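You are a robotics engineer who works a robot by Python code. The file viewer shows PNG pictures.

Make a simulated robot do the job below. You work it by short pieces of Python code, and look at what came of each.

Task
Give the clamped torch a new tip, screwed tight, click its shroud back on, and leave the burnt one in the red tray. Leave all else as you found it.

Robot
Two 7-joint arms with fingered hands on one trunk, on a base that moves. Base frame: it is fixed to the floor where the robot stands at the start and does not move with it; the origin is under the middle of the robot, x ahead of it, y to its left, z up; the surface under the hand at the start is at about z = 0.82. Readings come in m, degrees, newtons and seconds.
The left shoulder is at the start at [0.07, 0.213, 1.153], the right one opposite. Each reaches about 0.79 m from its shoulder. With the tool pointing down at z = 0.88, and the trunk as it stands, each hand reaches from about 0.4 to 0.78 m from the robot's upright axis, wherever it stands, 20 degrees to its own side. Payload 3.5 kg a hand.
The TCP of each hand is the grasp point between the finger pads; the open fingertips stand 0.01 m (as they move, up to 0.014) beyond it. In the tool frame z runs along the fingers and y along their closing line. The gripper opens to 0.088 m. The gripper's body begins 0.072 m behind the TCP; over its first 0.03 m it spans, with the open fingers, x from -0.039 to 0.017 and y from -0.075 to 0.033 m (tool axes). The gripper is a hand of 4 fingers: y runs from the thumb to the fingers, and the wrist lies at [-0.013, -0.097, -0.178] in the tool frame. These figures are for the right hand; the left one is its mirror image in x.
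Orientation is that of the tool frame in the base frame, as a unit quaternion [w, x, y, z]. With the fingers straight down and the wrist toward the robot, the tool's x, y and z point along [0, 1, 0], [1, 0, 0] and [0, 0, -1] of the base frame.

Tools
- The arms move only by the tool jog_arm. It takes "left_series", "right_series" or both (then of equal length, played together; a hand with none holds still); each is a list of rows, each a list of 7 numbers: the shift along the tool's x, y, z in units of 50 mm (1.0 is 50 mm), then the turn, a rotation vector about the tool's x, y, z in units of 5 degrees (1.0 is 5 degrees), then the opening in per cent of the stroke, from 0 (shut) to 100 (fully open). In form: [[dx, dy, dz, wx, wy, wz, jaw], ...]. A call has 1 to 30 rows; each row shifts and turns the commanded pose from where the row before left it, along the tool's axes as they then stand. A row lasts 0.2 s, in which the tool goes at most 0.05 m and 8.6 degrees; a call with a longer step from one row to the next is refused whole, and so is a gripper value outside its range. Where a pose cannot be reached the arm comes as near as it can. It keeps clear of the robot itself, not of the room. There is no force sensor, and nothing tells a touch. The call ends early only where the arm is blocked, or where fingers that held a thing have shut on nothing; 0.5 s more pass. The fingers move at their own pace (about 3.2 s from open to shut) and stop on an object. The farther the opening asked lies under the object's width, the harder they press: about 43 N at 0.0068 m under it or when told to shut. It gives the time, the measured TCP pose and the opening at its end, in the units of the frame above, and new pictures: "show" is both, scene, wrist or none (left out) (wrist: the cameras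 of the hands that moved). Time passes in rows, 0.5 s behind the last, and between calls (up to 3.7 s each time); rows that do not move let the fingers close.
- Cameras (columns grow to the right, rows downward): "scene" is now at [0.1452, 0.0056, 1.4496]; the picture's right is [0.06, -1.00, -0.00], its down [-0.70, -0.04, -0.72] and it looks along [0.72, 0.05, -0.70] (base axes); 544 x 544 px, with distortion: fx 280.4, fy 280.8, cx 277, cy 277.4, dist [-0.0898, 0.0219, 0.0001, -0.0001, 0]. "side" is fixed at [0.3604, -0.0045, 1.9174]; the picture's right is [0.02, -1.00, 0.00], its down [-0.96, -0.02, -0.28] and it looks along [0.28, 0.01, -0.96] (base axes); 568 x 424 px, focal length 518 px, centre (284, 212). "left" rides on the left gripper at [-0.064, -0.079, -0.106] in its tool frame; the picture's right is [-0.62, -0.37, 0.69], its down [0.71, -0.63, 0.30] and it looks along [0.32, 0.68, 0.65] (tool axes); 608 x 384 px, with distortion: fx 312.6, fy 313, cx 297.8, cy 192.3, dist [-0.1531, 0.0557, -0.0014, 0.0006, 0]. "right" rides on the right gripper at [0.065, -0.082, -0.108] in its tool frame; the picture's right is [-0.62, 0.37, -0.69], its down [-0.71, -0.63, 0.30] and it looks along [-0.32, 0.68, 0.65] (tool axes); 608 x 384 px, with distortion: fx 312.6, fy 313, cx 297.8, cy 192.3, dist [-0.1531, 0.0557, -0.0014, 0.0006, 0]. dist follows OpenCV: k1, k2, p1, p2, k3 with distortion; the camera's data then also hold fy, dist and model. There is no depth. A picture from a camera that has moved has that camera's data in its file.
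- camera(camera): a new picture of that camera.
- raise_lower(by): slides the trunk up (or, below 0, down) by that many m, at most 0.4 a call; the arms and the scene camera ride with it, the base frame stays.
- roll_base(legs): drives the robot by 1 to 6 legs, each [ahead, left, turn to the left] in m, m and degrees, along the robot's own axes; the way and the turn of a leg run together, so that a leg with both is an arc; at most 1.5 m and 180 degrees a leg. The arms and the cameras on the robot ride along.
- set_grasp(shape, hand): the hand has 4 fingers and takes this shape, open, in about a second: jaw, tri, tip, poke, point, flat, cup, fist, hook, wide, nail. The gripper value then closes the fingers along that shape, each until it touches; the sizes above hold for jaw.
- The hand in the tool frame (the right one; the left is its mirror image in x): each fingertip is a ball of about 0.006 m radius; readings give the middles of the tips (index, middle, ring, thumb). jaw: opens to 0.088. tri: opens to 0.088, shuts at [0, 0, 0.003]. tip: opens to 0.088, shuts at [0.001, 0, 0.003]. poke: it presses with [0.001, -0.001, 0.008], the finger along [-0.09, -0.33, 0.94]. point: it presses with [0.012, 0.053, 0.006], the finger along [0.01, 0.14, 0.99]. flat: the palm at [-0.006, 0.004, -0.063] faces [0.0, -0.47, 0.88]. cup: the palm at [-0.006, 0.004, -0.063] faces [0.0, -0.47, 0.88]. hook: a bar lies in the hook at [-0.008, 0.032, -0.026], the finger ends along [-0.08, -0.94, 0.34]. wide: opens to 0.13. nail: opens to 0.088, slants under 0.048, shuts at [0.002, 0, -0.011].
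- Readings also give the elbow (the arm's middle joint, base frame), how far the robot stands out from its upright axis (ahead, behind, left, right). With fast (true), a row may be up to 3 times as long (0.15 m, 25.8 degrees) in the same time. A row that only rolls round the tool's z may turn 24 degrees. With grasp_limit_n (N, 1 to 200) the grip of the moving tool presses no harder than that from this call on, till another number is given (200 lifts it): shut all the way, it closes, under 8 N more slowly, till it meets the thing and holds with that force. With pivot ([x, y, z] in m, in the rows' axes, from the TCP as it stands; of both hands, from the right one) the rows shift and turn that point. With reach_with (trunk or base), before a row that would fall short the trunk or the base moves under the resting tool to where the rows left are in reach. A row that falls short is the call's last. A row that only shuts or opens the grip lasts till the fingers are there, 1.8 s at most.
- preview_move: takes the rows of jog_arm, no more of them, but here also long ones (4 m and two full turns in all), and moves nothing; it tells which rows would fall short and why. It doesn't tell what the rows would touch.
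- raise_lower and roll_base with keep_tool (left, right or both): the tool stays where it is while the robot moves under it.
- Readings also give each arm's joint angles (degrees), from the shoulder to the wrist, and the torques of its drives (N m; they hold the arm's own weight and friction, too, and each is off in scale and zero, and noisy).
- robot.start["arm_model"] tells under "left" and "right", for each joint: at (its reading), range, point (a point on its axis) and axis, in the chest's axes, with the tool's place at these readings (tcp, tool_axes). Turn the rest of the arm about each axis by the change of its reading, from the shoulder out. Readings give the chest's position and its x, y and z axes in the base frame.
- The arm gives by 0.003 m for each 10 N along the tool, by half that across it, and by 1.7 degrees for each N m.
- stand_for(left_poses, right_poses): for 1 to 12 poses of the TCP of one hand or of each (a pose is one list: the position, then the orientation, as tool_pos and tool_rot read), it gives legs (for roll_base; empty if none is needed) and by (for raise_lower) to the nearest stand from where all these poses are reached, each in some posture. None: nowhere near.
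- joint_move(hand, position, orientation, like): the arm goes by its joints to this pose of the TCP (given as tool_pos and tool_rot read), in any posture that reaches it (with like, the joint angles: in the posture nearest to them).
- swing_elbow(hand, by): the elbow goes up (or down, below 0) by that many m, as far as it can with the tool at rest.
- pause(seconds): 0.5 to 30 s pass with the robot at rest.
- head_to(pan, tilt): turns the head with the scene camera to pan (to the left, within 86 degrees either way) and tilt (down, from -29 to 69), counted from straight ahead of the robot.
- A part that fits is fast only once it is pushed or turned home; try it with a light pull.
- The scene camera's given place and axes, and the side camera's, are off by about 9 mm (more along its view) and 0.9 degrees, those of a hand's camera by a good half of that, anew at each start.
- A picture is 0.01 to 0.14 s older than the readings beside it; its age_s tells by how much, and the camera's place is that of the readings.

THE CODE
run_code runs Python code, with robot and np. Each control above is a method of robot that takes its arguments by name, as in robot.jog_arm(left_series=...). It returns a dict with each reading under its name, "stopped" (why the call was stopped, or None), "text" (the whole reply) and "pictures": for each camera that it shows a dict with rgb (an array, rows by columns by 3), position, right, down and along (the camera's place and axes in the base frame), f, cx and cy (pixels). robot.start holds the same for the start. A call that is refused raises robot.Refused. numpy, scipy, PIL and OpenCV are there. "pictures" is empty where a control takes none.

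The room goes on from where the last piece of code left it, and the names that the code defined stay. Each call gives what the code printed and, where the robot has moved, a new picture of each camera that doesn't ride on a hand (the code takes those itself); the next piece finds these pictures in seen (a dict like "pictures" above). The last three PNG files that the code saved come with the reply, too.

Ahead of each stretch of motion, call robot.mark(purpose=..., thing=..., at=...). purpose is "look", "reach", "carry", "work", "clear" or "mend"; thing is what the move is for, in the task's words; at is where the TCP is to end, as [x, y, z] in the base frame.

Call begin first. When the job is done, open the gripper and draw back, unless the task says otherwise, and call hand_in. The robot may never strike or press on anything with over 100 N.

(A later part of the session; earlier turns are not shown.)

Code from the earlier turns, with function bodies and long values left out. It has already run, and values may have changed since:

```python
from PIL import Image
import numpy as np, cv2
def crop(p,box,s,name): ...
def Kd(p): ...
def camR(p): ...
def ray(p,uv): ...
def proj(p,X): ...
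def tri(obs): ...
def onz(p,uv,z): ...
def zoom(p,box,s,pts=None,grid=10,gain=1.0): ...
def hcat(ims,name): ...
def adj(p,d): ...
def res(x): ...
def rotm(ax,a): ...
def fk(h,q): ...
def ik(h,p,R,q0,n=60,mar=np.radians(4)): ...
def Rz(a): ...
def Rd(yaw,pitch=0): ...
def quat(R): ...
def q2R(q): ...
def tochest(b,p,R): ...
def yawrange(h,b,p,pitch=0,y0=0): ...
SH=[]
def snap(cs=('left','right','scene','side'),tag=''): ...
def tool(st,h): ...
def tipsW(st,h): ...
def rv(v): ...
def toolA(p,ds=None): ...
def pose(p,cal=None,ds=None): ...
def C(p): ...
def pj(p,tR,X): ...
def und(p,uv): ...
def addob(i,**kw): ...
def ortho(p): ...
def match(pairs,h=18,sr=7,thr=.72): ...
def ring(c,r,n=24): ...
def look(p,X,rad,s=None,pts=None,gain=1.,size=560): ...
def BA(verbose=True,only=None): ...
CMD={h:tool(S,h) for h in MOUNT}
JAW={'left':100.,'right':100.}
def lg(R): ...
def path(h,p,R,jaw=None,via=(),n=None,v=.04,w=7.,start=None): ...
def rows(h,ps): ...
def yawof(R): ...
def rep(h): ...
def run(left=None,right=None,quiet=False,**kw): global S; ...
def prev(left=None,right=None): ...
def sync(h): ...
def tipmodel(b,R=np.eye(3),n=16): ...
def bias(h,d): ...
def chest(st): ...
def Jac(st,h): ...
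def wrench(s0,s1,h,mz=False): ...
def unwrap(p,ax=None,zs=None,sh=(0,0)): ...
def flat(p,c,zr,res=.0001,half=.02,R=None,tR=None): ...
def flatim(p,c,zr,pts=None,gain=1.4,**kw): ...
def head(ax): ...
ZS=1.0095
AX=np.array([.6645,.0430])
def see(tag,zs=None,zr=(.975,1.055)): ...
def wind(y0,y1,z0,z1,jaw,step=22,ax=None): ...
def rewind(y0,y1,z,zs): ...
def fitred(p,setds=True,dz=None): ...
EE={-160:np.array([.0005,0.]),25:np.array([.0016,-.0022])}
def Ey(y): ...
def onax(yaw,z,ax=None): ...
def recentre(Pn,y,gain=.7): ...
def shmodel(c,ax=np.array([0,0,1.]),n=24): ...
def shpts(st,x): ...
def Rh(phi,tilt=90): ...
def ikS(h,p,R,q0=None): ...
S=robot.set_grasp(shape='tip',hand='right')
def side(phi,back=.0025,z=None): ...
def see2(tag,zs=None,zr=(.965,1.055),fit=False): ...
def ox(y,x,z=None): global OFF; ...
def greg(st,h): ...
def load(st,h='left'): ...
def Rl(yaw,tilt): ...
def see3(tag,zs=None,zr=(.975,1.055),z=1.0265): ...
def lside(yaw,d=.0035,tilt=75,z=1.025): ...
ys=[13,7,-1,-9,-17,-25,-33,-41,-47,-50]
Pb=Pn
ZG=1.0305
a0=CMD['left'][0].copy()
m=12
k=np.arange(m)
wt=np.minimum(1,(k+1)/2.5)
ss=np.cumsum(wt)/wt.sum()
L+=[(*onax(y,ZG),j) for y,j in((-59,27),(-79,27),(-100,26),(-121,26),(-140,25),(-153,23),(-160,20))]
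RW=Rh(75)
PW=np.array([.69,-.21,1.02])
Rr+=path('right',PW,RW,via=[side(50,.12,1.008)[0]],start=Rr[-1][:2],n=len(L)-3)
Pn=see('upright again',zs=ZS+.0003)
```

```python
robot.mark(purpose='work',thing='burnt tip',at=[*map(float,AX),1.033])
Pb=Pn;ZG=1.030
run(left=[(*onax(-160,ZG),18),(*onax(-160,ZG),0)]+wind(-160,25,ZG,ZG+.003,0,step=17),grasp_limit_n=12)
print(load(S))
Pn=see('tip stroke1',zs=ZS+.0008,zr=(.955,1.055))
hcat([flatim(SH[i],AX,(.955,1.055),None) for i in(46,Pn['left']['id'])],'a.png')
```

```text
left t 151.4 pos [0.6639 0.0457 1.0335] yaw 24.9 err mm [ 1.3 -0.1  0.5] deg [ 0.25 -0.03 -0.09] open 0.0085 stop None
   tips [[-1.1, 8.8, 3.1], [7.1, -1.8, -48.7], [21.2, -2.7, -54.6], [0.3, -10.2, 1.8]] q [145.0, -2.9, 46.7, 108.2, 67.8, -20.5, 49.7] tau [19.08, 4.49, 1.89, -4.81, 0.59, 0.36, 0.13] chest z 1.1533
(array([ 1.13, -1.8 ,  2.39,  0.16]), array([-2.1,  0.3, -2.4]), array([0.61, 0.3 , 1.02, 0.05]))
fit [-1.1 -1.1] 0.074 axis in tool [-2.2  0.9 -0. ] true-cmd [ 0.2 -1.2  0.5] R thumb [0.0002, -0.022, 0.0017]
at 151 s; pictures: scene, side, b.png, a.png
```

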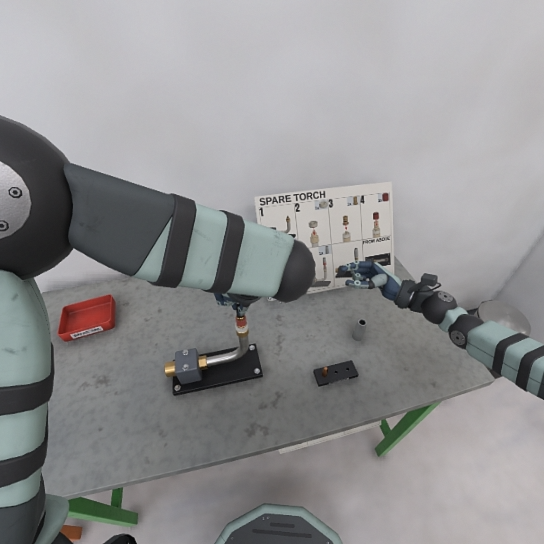

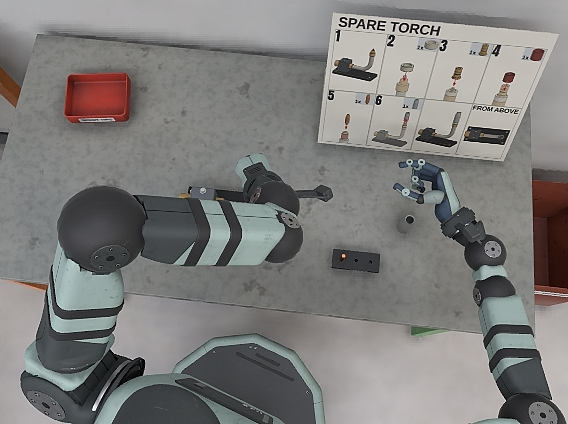

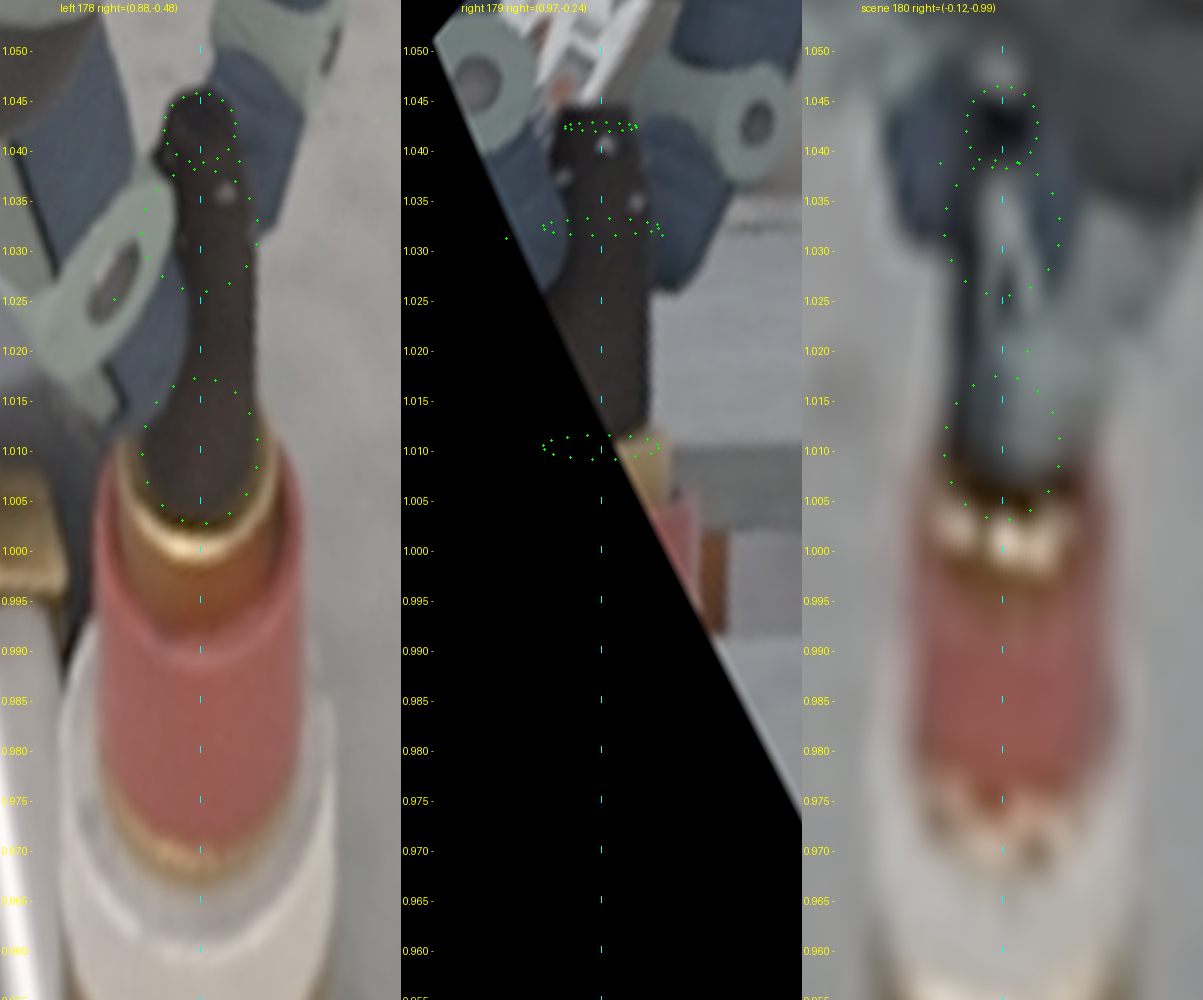

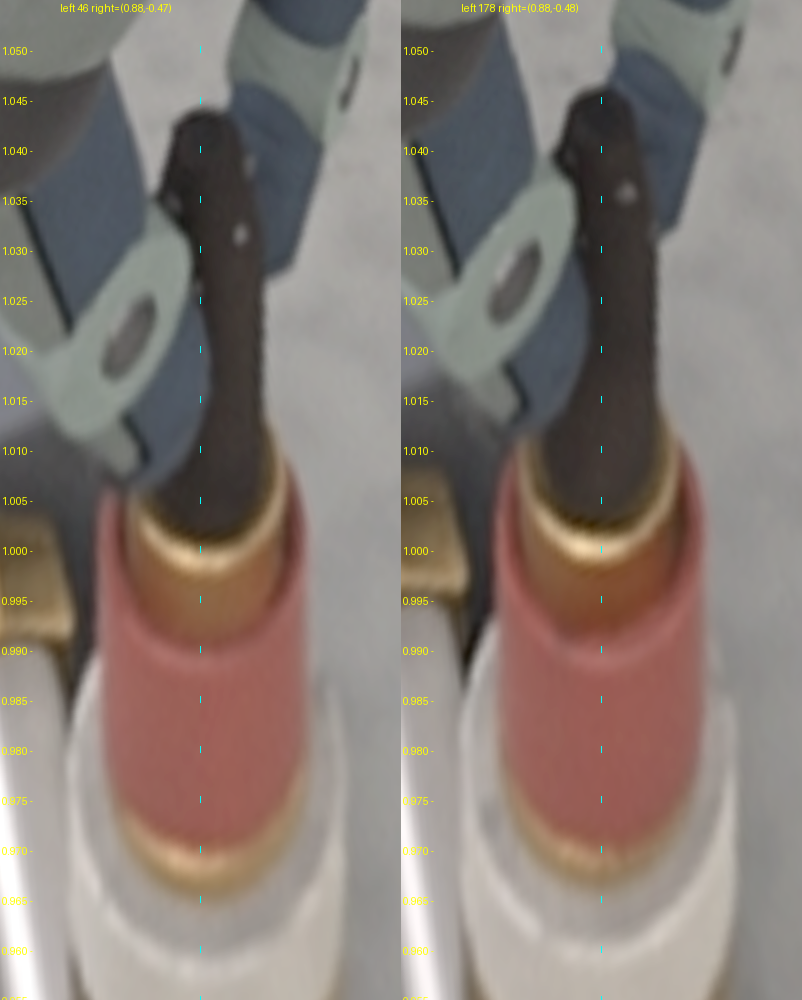

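```python
def unscrew(zs,pull=.0035):
    global Pb,Pn
    Pb=rewind(25,-160,ZG,zs)
    assert np.abs(Pb['ax']).max()<.0035
    pre=[(*onax(-160,ZG),17)] if recentre(Pb,-160) else []
    run(left=pre+[(*onax(-160,ZG),0)]+wind(-160,25,ZG,ZG+pull,0,step=17))
    print(load(S))
    Pn=see('tip stroke',zs=zs+.0006,zr=(.955,1.055))
ZG=1.030
unscrew(ZS+.001)
hcat([flatim(SH[i],AX,(.955,1.055),None) for i in(178,Pb['left']['id'],Pn['left']['id'])],'a.png')
```

```text
left t 156.0 pos [0.6632 0.0417 1.0313] yaw -160.0 err mm [-0.5 -1.3  1.3] deg [-0.23 -0.12 -0.05] open 0.0167 stop None
   tips [[-0.2, 15.4, 4.3], [7.1, -3.2, -38.7], [20.6, -6.8, -46.6], [-0.2, -15.6, 2.2]] q [131.1, 15.0, 27.7, 79.3, -3.6, -79.2, -118.8] tau [21.99, -0.47, 2.49, -3.64, -0.33, -0.4, -0.06] chest z 1.1513
fit [1.2 1.4] 0.078 axis in tool [ 0.1 -0.1  0. ] true-cmd [0.7 0.1 1.3] R thumb [0.0002, -0.022, 0.0017]
left t 160.0 pos [0.6631 0.045  1.0329] yaw 24.7 err mm [ 0.5 -0.8 -0.6] deg [ 0.04 -0.16 -0.25] open 0.005 stop None
   tips [[-1.2, 9.2, 4.0], [5.8, -1.2, -50.1], [21.8, -4.1, -54.9], [-1.1, -9.3, 2.7]] q [145.2, -2.7, 46.8, 108.5, 67.8, -20.2, 49.9] tau [18.87, 4.12, 1.8, -4.6, 0.76, 0.4, -0.01] chest z 1.1533
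(array([ 1.38, -0.81,  2.6 ,  0.  ]), array([-1.3,  0.9, -2.6]), array([0.62, 0.3 , 1.03, 0.05]))
fit [0.5 0.4] 0.074 axis in tool [-2.6 -0.2  0. ] true-cmd [ 1.  -0.4 -0.6] R thumb [0.0002, -0.022, 0.0017]
at 160 s; pictures: scene, side, b.png, a.png
```

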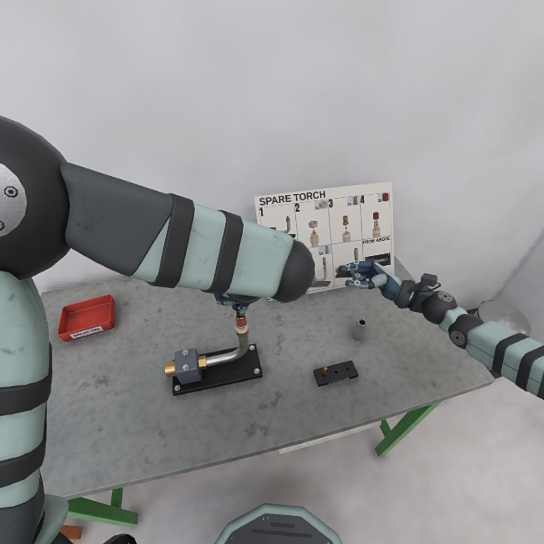

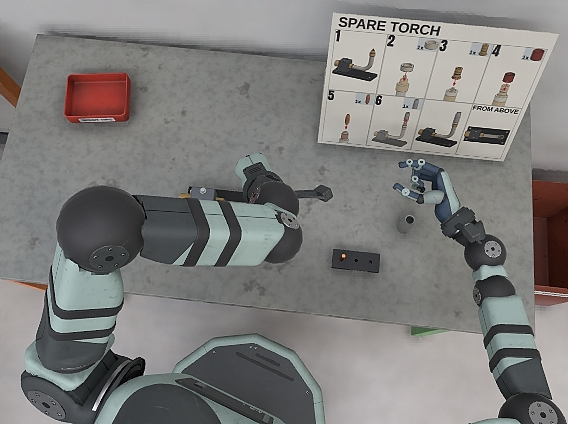

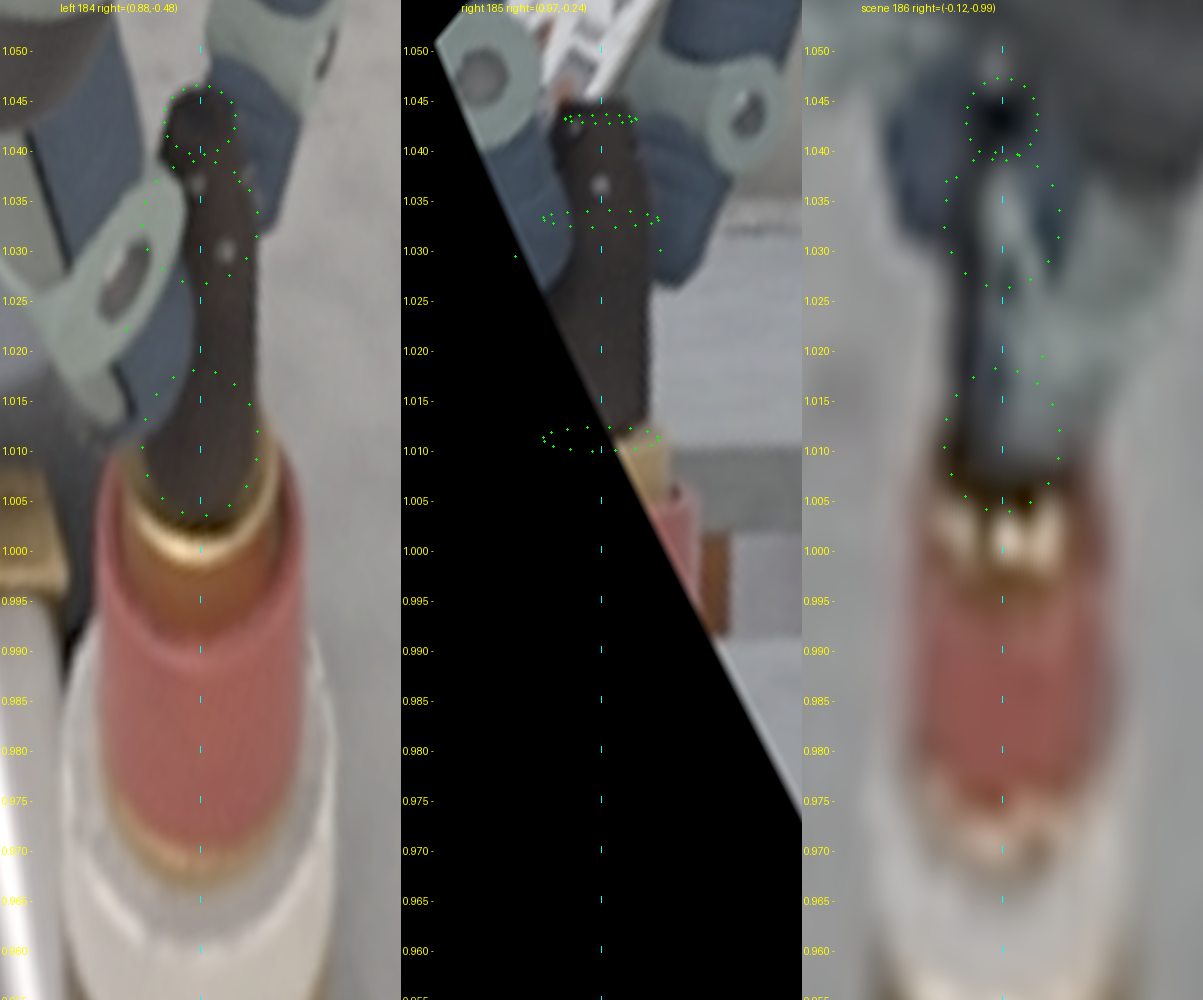

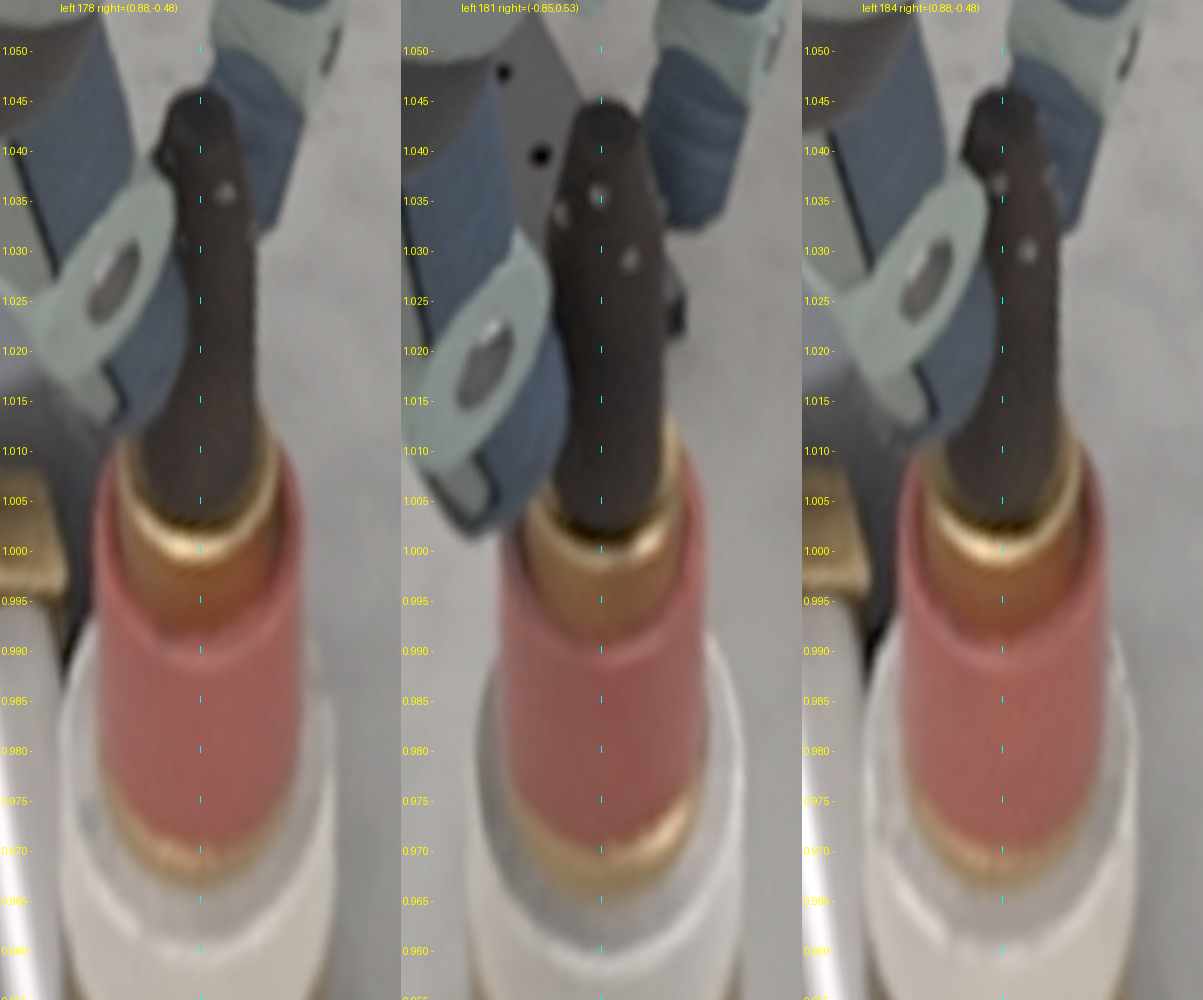

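```python
ZG=1.030;EE[25]=np.array([.001,-.0012])
unscrew(ZS+.0014,pull=.005)
hcat([flatim(SH[i],AX,(.955,1.055),None) for i in(184,Pb['left']['id'],Pn['left']['id'])],'a.png')
```

```text
left t 163.9 pos [0.664  0.0426 1.0314] yaw -160.2 err mm [ 0.3 -0.4  1.4] deg [ 0.07  0.09 -0.21] open 0.0179 stop None
   tips [[0.0, 12.3, 3.8], [6.7, -3.0, -39.3], [21.6, -6.0, -47.5], [0.1, -13.5, 2.0]] q [130.8, 14.7, 27.8, 79.0, -3.5, -79.5, -118.8] tau [21.26, -1.58, 2.55, -3.63, -0.33, -0.44, 0.0] chest z 1.1528
fit [0.  0.5] 0.08 axis in tool [ 0.3 -0.4 -0. ] true-cmd [0.3 0.1 1.4] R thumb [0.0002, -0.022, 0.0017]
left t 168.0 pos [0.6652 0.046  1.0337] yaw 25.2 err mm [ 2.   1.2 -1.3] deg [0.   0.   0.16] open 0.0068 stop None
   tips [[-1.6, 8.1, 3.4], [7.0, -1.9, -48.8], [20.1, -3.8, -55.6], [-0.6, -10.6, 2.3]] q [144.9, -2.8, 46.8, 107.8, 68.2, -20.5, 49.6] tau [20.16, 4.1, 2.47, -4.96, 0.49, 0.37, 0.15] chest z 1.1539
(array([-0.06, -2.58,  4.26,  0.17]), array([-2.3, -1.1, -4.3]), array([0.61, 0.3 , 1.02, 0.05]))
fit [-0.3 -1.2] 0.074 axis in tool [-1.5 -1.1  0. ] true-cmd [ 1.7 -0.  -1.3] R thumb [0.0002, -0.022, 0.0017]
at 168 s; pictures: scene, side, b.png, a.png
```

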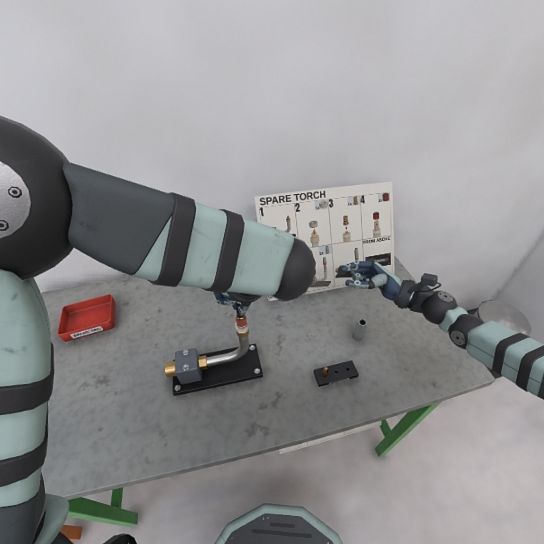

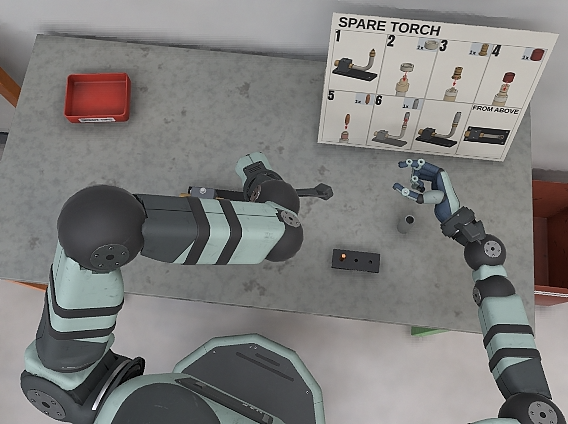

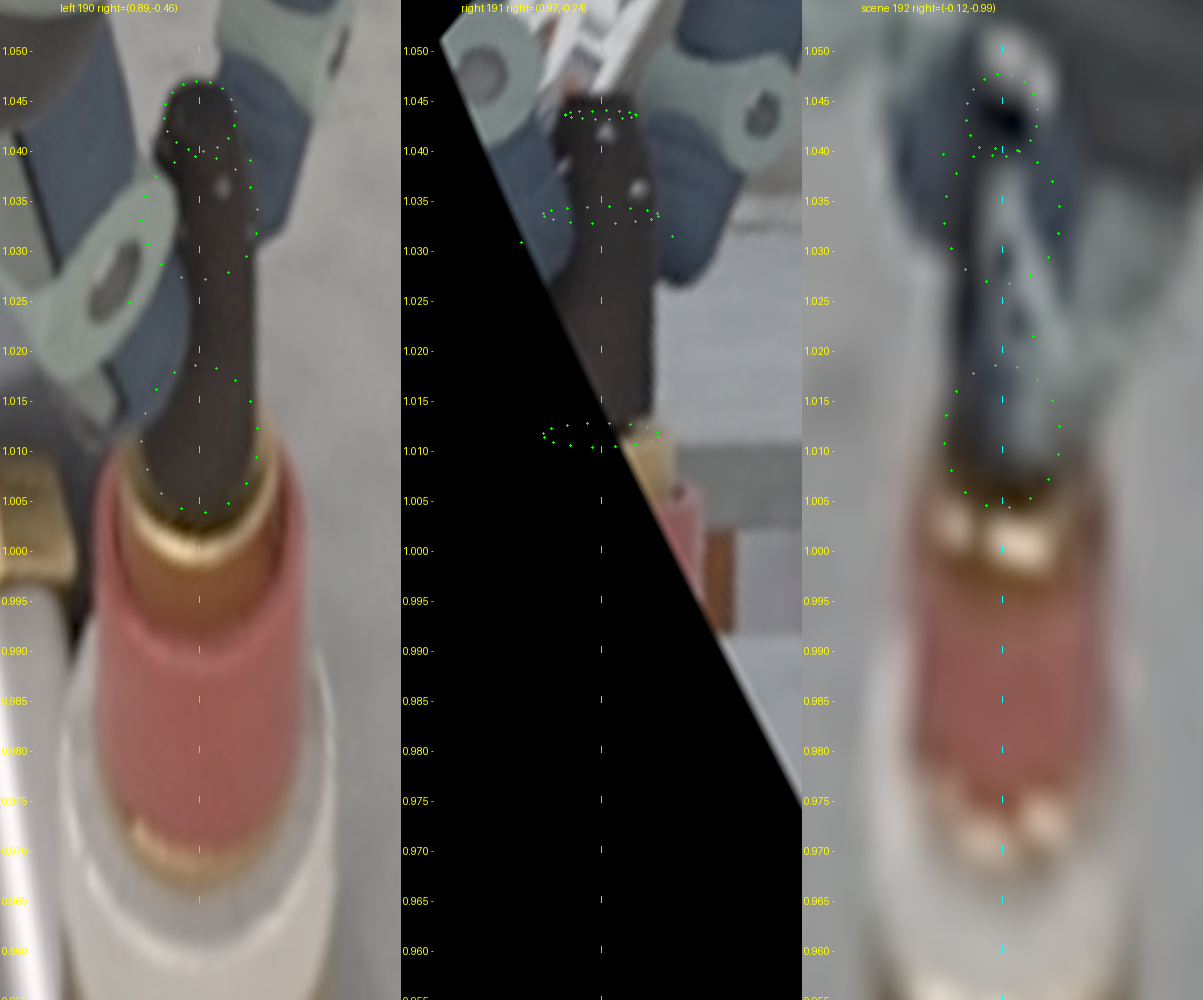

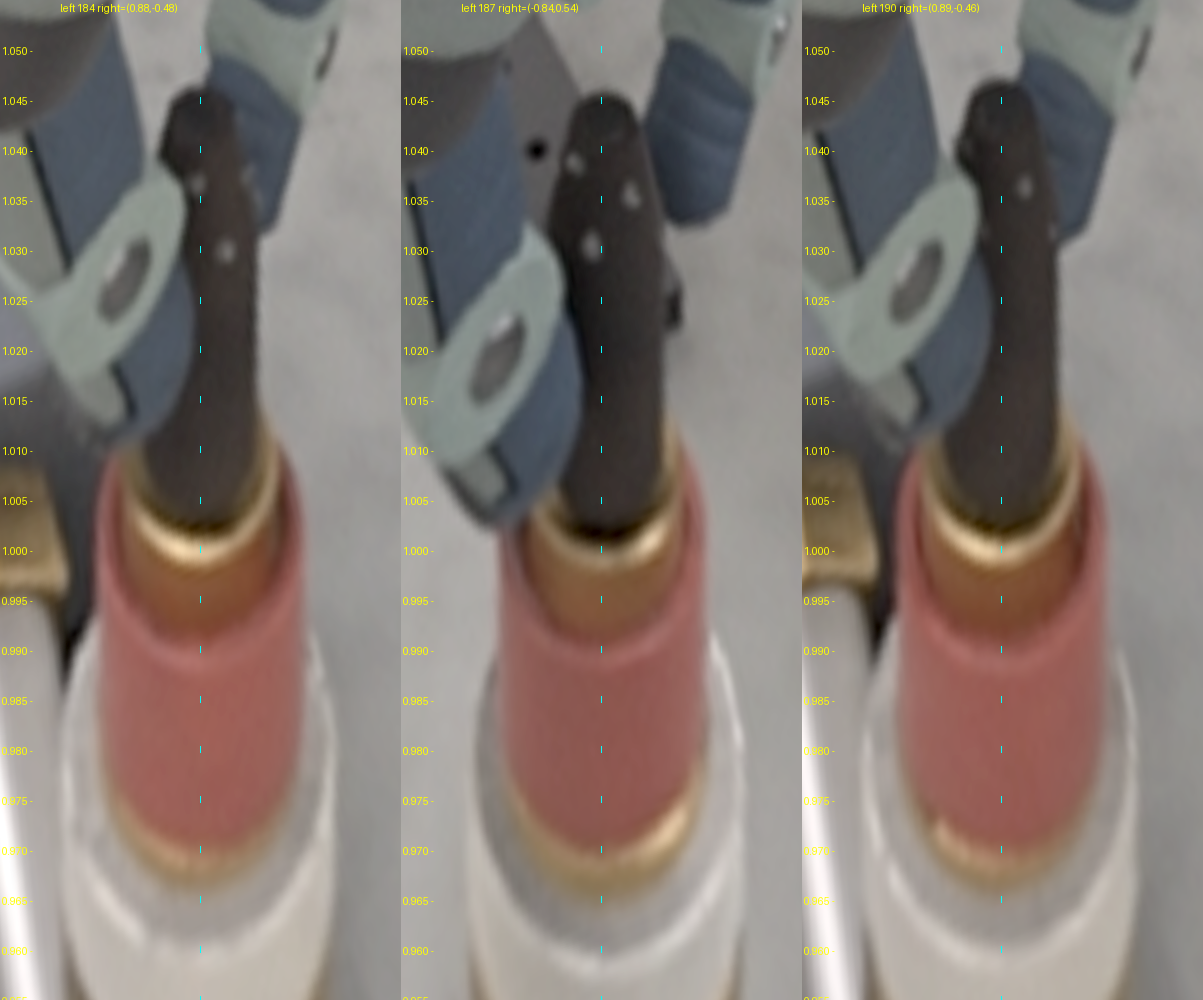

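```python
def topz(p):
    im,to,l=flat(p,AX,(1.03,1.06));g=im[:,180:215].mean((1,2));i=len(g)-1-100
    ref=np.median(g[i-10:i+30]);
    while i>0 and g[i]<ref*1.7+5:i-=1
    return 1.06-i*.0001
print([round(topz(SH[i]),4) for i in(175,178,184,190)])
zs=ZS+.0019;nstroke=3
for k in range(3):
    ZG=1.0285+zs-ZS
    unscrew(zs,pull=.0055);zs+=.0005;nstroke+=1
    rise=topz(Pn['left'])-1.0452;print('STROKE',nstroke,'rise',round(rise,4),'expected',round(zs-ZS,4))
    if abs(rise-(zs-ZS))>.0009 or load(S)[0][2]<1.8:break
hcat([flatim(SH[i],AX,(.955,1.055),None) for i in(190,Pb['left']['id'],Pn['left']['id'])],'a.png')
```

```text
[1.0447, 1.046, 1.046, 1.0467]
left t 171.7 pos [0.6647 0.0425 1.0326] yaw -160.0 err mm [ 1.  -0.5  2.2] deg [-0.03  0.16 -0.05] open 0.0199 stop None
   tips [[0.4, 14.2, 3.1], [7.0, -2.9, -39.9], [20.7, -5.6, -45.8], [0.0, -13.8, 2.7]] q [130.9, 15.1, 28.4, 78.8, -1.8, -79.7, -119.9] tau [21.41, 0.04, 2.66, -3.65, -0.23, -0.35, 0.01] chest z 1.1523
fit [0.1 0.5] 0.078 axis in tool [-0.1  0.3  0. ] true-cmd [ 1.1 -0.   2.2] R thumb [0.0002, -0.022, 0.0017]
left t 175.2 pos [0.6641 0.0445 1.0353] yaw 25.1 err mm [ 0.9 -0.3 -0.6] deg [ 0.29 -0.18  0.07] open 0.01 stop None
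   tips [[-0.8, 8.9, 3.2], [6.8, -1.8, -48.9], [20.8, -4.4, -55.3], [0.0, -9.4, 1.6]] q [144.2, -2.3, 48.1, 107.4, 69.9, -20.3, 48.8] tau [20.77, 4.39, 2.41, -5.3, 0.59, 0.56, 0.07] chest z 1.1524
(array([ 0.44, -2.42,  5.34,  0.06]), array([-2.4, -0.6, -5.3]), array([0.6 , 0.3 , 1.02, 0.05]))
fit [-0.5 -0.6] 0.07 axis in tool [-1.2  0.4 -0. ] true-cmd [ 0.4 -0.9 -0.6] R thumb [0.0002, -0.022, 0.0017]
STROKE 4 rise 0.0022 expected 0.0024
left t 178.9 pos [0.6647 0.0396 1.0308] yaw -160.0 err mm [ 1.  -3.4 -0.1] deg [-0.12  0.23 -0.05] open 0.0192 stop None
   tips [[-0.6, 9.2, 2.1], [6.8, -4.4, -41.4], [21.3, -5.5, -48.6], [-0.8, -12.7, 0.2]] q [130.6, 14.9, 28.9, 78.7, -0.9, -79.6, -120.5] tau [21.04, -0.24, 2.56, -3.61, -0.2, -0.52, 0.04] chest z 1.1524
fit [-0.6  1.3] 0.079 axis in tool [-1.8 -1.1 -0. ] true-cmd [ 0.4 -2.1 -0.1] R thumb [0.0002, -0.022, 0.0017]
recentre [-1.13749373e-03 -1.09251101e-03 -6.04093809e-06]
left t 182.5 pos [0.6642 0.0446 1.0347] yaw 25.2 err mm [ 1.  -0.2 -1.7] deg [ 0.19 -0.12  0.16] open 0.0093 stop None
   tips [[-0.9, 8.5, 2.6], [6.9, -2.3, -48.8], [21.8, -3.6, -55.1], [-0.2, -9.9, 1.9]] q [144.6, -2.4, 47.8, 107.6, 69.5, -20.4, 49.2] tau [20.45, 5.11, 2.55, -4.85, 0.64, 0.62, 0.17] chest z 1.1522
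(array([ 1.31, -2.46,  4.43,  0.14]), array([-2.8,  0.1, -4.4]), array([0.61, 0.3 , 1.02, 0.05]))
fit [0.  0.3] 0.073 axis in tool [-1.8 -0.5 -0. ] true-cmd [ 1.   0.1 -1.7] R thumb [0.0002, -0.022, 0.0017]
STROKE 5 rise 0.0022 expected 0.0029
left t 186.2 pos [0.6637 0.0425 1.0328] yaw -160.2 err mm [-0.1 -1.4  1.4] deg [ 0.04  0.25 -0.21] open 0.0193 stop None
   tips [[-0.4, 13.9, 2.4], [6.5, -2.8, -39.8], [20.9, -5.8, -47.5], [-0.3, -13.8, 2.3]] q [130.9, 14.9, 28.1, 78.7, -3.0, -80.0, -119.0] tau [21.64, -1.06, 2.47, -3.85, -0.24, -0.35, 0.02] chest z 1.1522
fit [0.5 0.1] 0.076 axis in tool [-0.3 -0.4 -0. ] true-cmd [ 0.4 -1.3  1.4] R thumb [0.0002, -0.022, 0.0017]
left t 189.8 pos [0.6635 0.0437 1.036 ] yaw 25.1 err mm [ 0.3 -1.1 -0.9] deg [ 0.25 -0.03  0.07] open 0.0109 stop None
   tips [[-1.0, 9.8, 3.7], [6.4, -1.5, -50.3], [21.2, -2.4, -54.3], [-0.7, -9.3, 2.5]] q [145.2, -2.9, 47.3, 107.5, 68.6, -21.0, 49.1] tau [20.36, 5.21, 1.76, -4.78, 0.92, 0.31, 0.04] chest z 1.154
(array([ 0.1 , -0.66,  4.95,  0.08]), array([-0.6, -0.2, -5. ]), array([0.61, 0.3 , 1.02, 0.05]))
fit [ 0.4 -0.4] 0.07 axis in tool [-0.5  0.4 -0. ] true-cmd [ 0.7 -1.5 -0.9] R thumb [0.0002, -0.022, 0.0017]
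STROKE 6 rise 0.0026 expected 0.0034
at 190 s; pictures: scene, side, b.png, a.png
```

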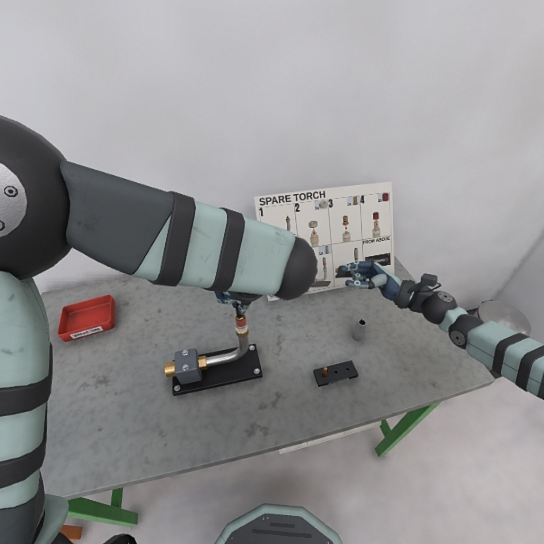

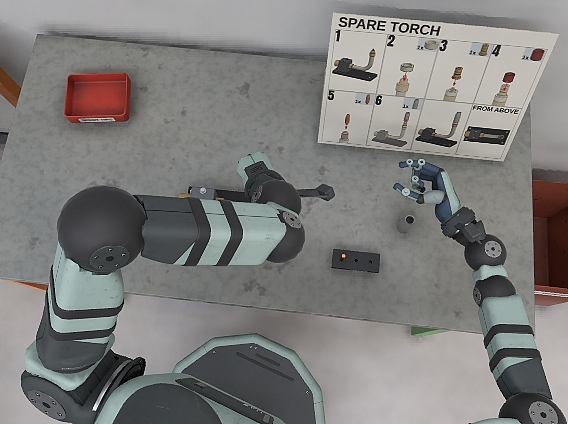

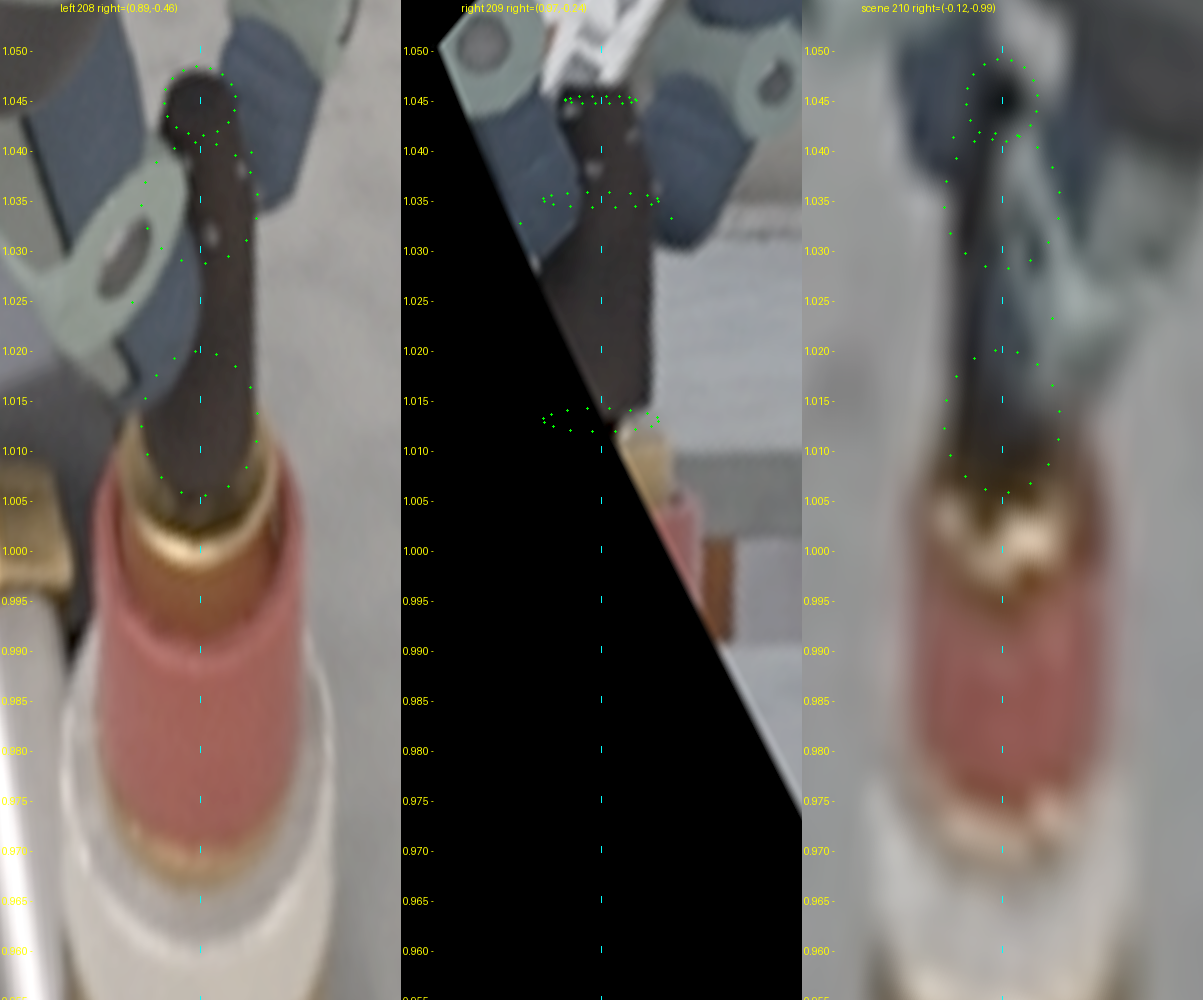

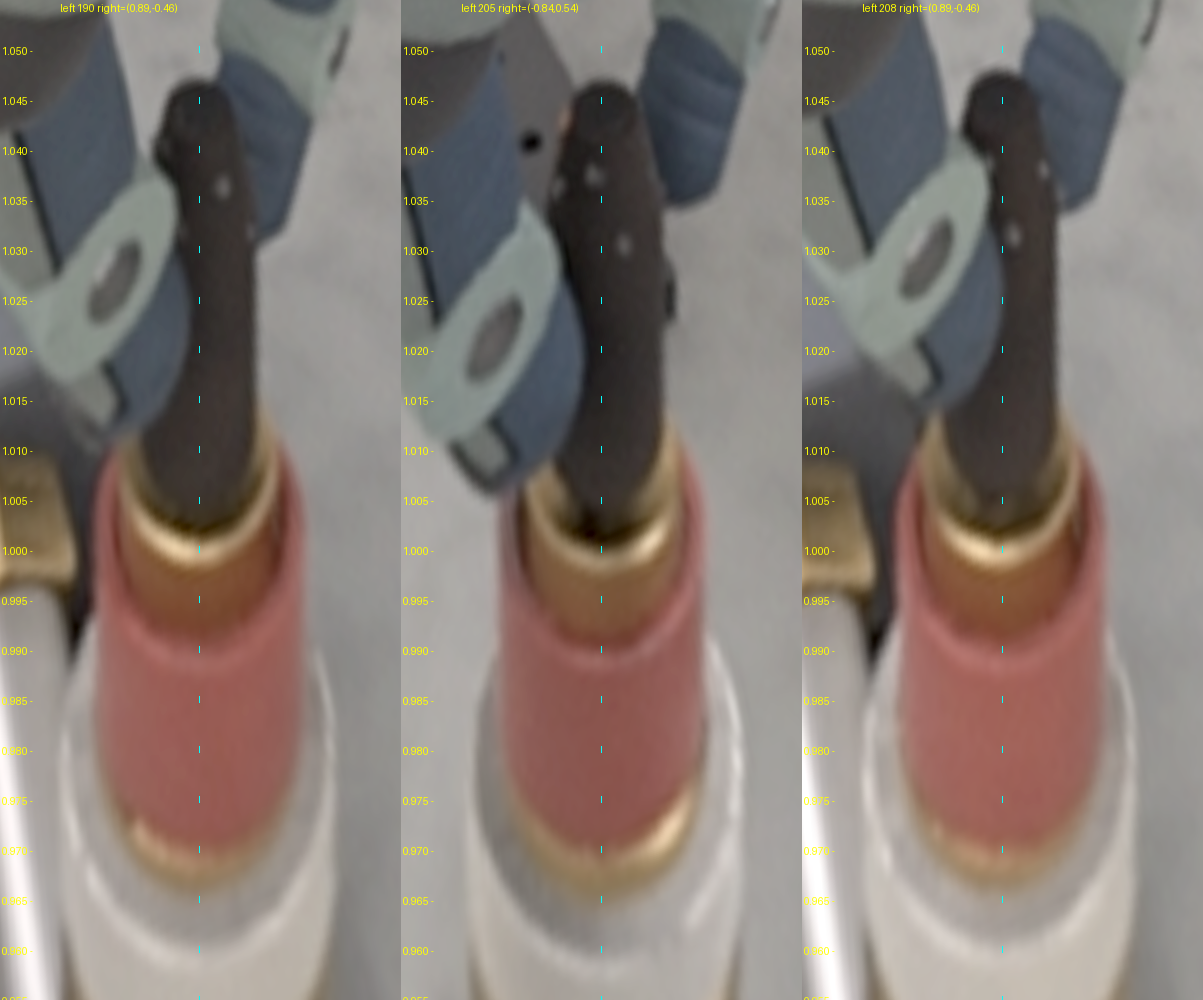

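```python
zs=ZS+.0031
for k in range(3):
    ZG=1.028+zs-ZS
    unscrew(zs,pull=.0055);zs+=.0005;nstroke+=1
    rise=topz(Pn['left'])-1.0447;print('STROKE',nstroke,'rise',round(rise,4),'expected',round(zs-ZS,4))
    if abs(rise-(zs-ZS))>.0009 or load(S)[0][2]<1.8:break
hcat([flatim(SH[i],AX,(.955,1.055),None) for i in(208,Pb['left']['id'],Pn['left']['id'])],'a.png')
```

```text
left t 193.7 pos [0.6634 0.0413 1.0338] yaw -160.0 err mm [-0.4 -2.6  2.7] deg [ 0.03 -0.16 -0.05] open 0.0175 stop None
   tips [[-0.2, 12.8, 2.9], [6.5, -2.4, -39.9], [20.5, -6.1, -45.6], [0.0, -13.9, 1.9]] q [131.1, 15.0, 28.7, 79.2, -0.8, -79.5, -120.5] tau [22.34, -1.36, 2.44, -3.6, -0.36, -0.37, -0.1] chest z 1.1531
fit [1.1 2.6] 0.076 axis in tool [ 0.8  0.3 -0. ] true-cmd [ 0.7 -0.   2.7] R thumb [0.0002, -0.022, 0.0017]
recentre [ 1.54599041e-03  3.07083107e-04 -4.40894626e-07]
left t 197.7 pos [0.6658 0.0432 1.037 ] yaw 25.2 err mm [ 2.6 -1.6  0.4] deg [ 0.1  -0.06  0.16] open 0.0085 stop None
   tips [[-0.5, 8.9, 3.1], [6.9, -2.1, -49.3], [21.0, -4.2, -55.2], [-0.4, -10.3, 2.0]] q [144.6, -2.7, 47.7, 107.1, 69.4, -20.8, 48.9] tau [21.9, 5.12, 1.72, -5.57, 1.13, 0.63, 0.08] chest z 1.154
(array([ 0.66, -1.11,  7.64,  0.08]), array([-1.3,  0.1, -7.6]), array([0.6 , 0.3 , 1.01, 0.05]))
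fit [-1.6 -0.6] 0.072 axis in tool [0.2 0.4 0. ] true-cmd [ 1.  -2.2  0.4] R thumb [0.0002, -0.022, 0.0017]
STROKE 7 rise 0.004 expected 0.0036
left t 201.6 pos [0.6646 0.0413 1.0328] yaw -160.0 err mm [ 0.5 -1.6  1.2] deg [ 0.28 -0.2   0.04] open 0.0181 stop None
   tips [[0.1, 12.4, 3.3], [6.1, -2.3, -39.8], [21.7, -5.8, -47.1], [-0.2, -12.9, 2.1]] q [130.9, 14.8, 28.8, 78.7, -0.3, -79.8, -120.7] tau [22.53, -0.48, 2.68, -3.63, -0.21, -0.36, 0.01] chest z 1.1533
fit [0.3 0.7] 0.077 axis in tool [-1.1  0.   0. ] true-cmd [ 0.8 -0.9  1.2] R thumb [0.0002, -0.022, 0.0017]
left t 205.3 pos [0.6632 0.0431 1.0408] yaw 22.3 err mm [-0.  -1.7  3.7] deg [-0.23  0.28 -2.67] open 0.0001 stop stopped in row 14 (left hand): the held thing left the tool; the commanded pose is now the measured one
   tips [[-1.2, 3.2, 4.1], [7.4, -2.6, -40.8], [21.7, -5.8, -47.1], [-1.6, -5.2, 2.4]] q [144.8, -0.3, 48.9, 108.3, 69.6, -19.0, 46.4] tau [16.42, 3.48, 1.45, -3.37, 0.5, -0.04, -0.11] chest z 1.152
t: 205.3
left_tool_pos: [0.6632, 0.0431, 1.0408]
left_tool_rot: [-0.001, 0.557, 0.831, -0.003]
left_opening: 0.0001
left_shape: tip
left_fingertips: [[-0.0012, 0.0032, 0.0041], [0.0074, -0.0026, -0.0408], [0.0217, -0.0058, -0.0471], [-0.0016, -0.0052, 0.0024]]
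left_joint angles: [144.8, -0.3, 48.9, 108.3, 69.6, -19.0, 46.4]
left_joint torques: [16.42, 3.48, 1.45, -3.37, 0.5, -0.04, -0.11]
left_elbow: [0.4922, 0.2052, 1.38]
right_tool_pos: [0.6883, -0.2101, 1.0188]
right_tool_rot: [-0.431, 0.563, 0.427, 0.561]
right_opening: 0.0326
right_shape: tip
right_fingertips: [[-0.0001, 0.0213, 0.003], [-0.0068, -0.0029, -0.0397], [-0.0213, -0.0056, -0.0475], [0.0002, -0.022, 0.0017]]
right_joint angles: [78.6, 49.3, 75.3, 79.0, -22.4, -30.9, -3.5]
right_joint torques: [14.87, 1.25, 6.88, -0.1, -1.24, 0.03, -0.02]
right_elbow: [0.2703, -0.3617, 1.1058]
left joints allow a turn about the tool's z of: [260.0, -40.0]
trunk travel left (down, up): [-0.716, 0.124]
robot x, y, heading: [0.1813, 0.1281, -23.6]
stands out: [0.648, 0.265, 0.276, 0.489]
chest position: [0.183, 0.1295, 1.152]
chest axes: [[0.9185, -0.3953, -0.0036], [0.3953, 0.9185, 0.0017], [0.0027, -0.003, 1.0]]
head pan, tilt: [3.6, 44.1]
stopped in row 14 (left hand): the held thing left the tool; the commanded pose is now the measured one
(array([ 1.71,  0.52, -2.97, -0.04]), array([-0.2,  1.8,  3. ]), array([0.61, 0.29, 1.02, 0.05]))
fit [0.2 0.4] 0.071 axis in tool [-0.9  0.8 -0. ] true-cmd [ 0.2 -1.3  3.7] R thumb [0.0002, -0.022, 0.0017]
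STROKE 8 rise 0.0153 expected 0.0041
at 206 s; pictures: scene, side, b.png, a.png
```

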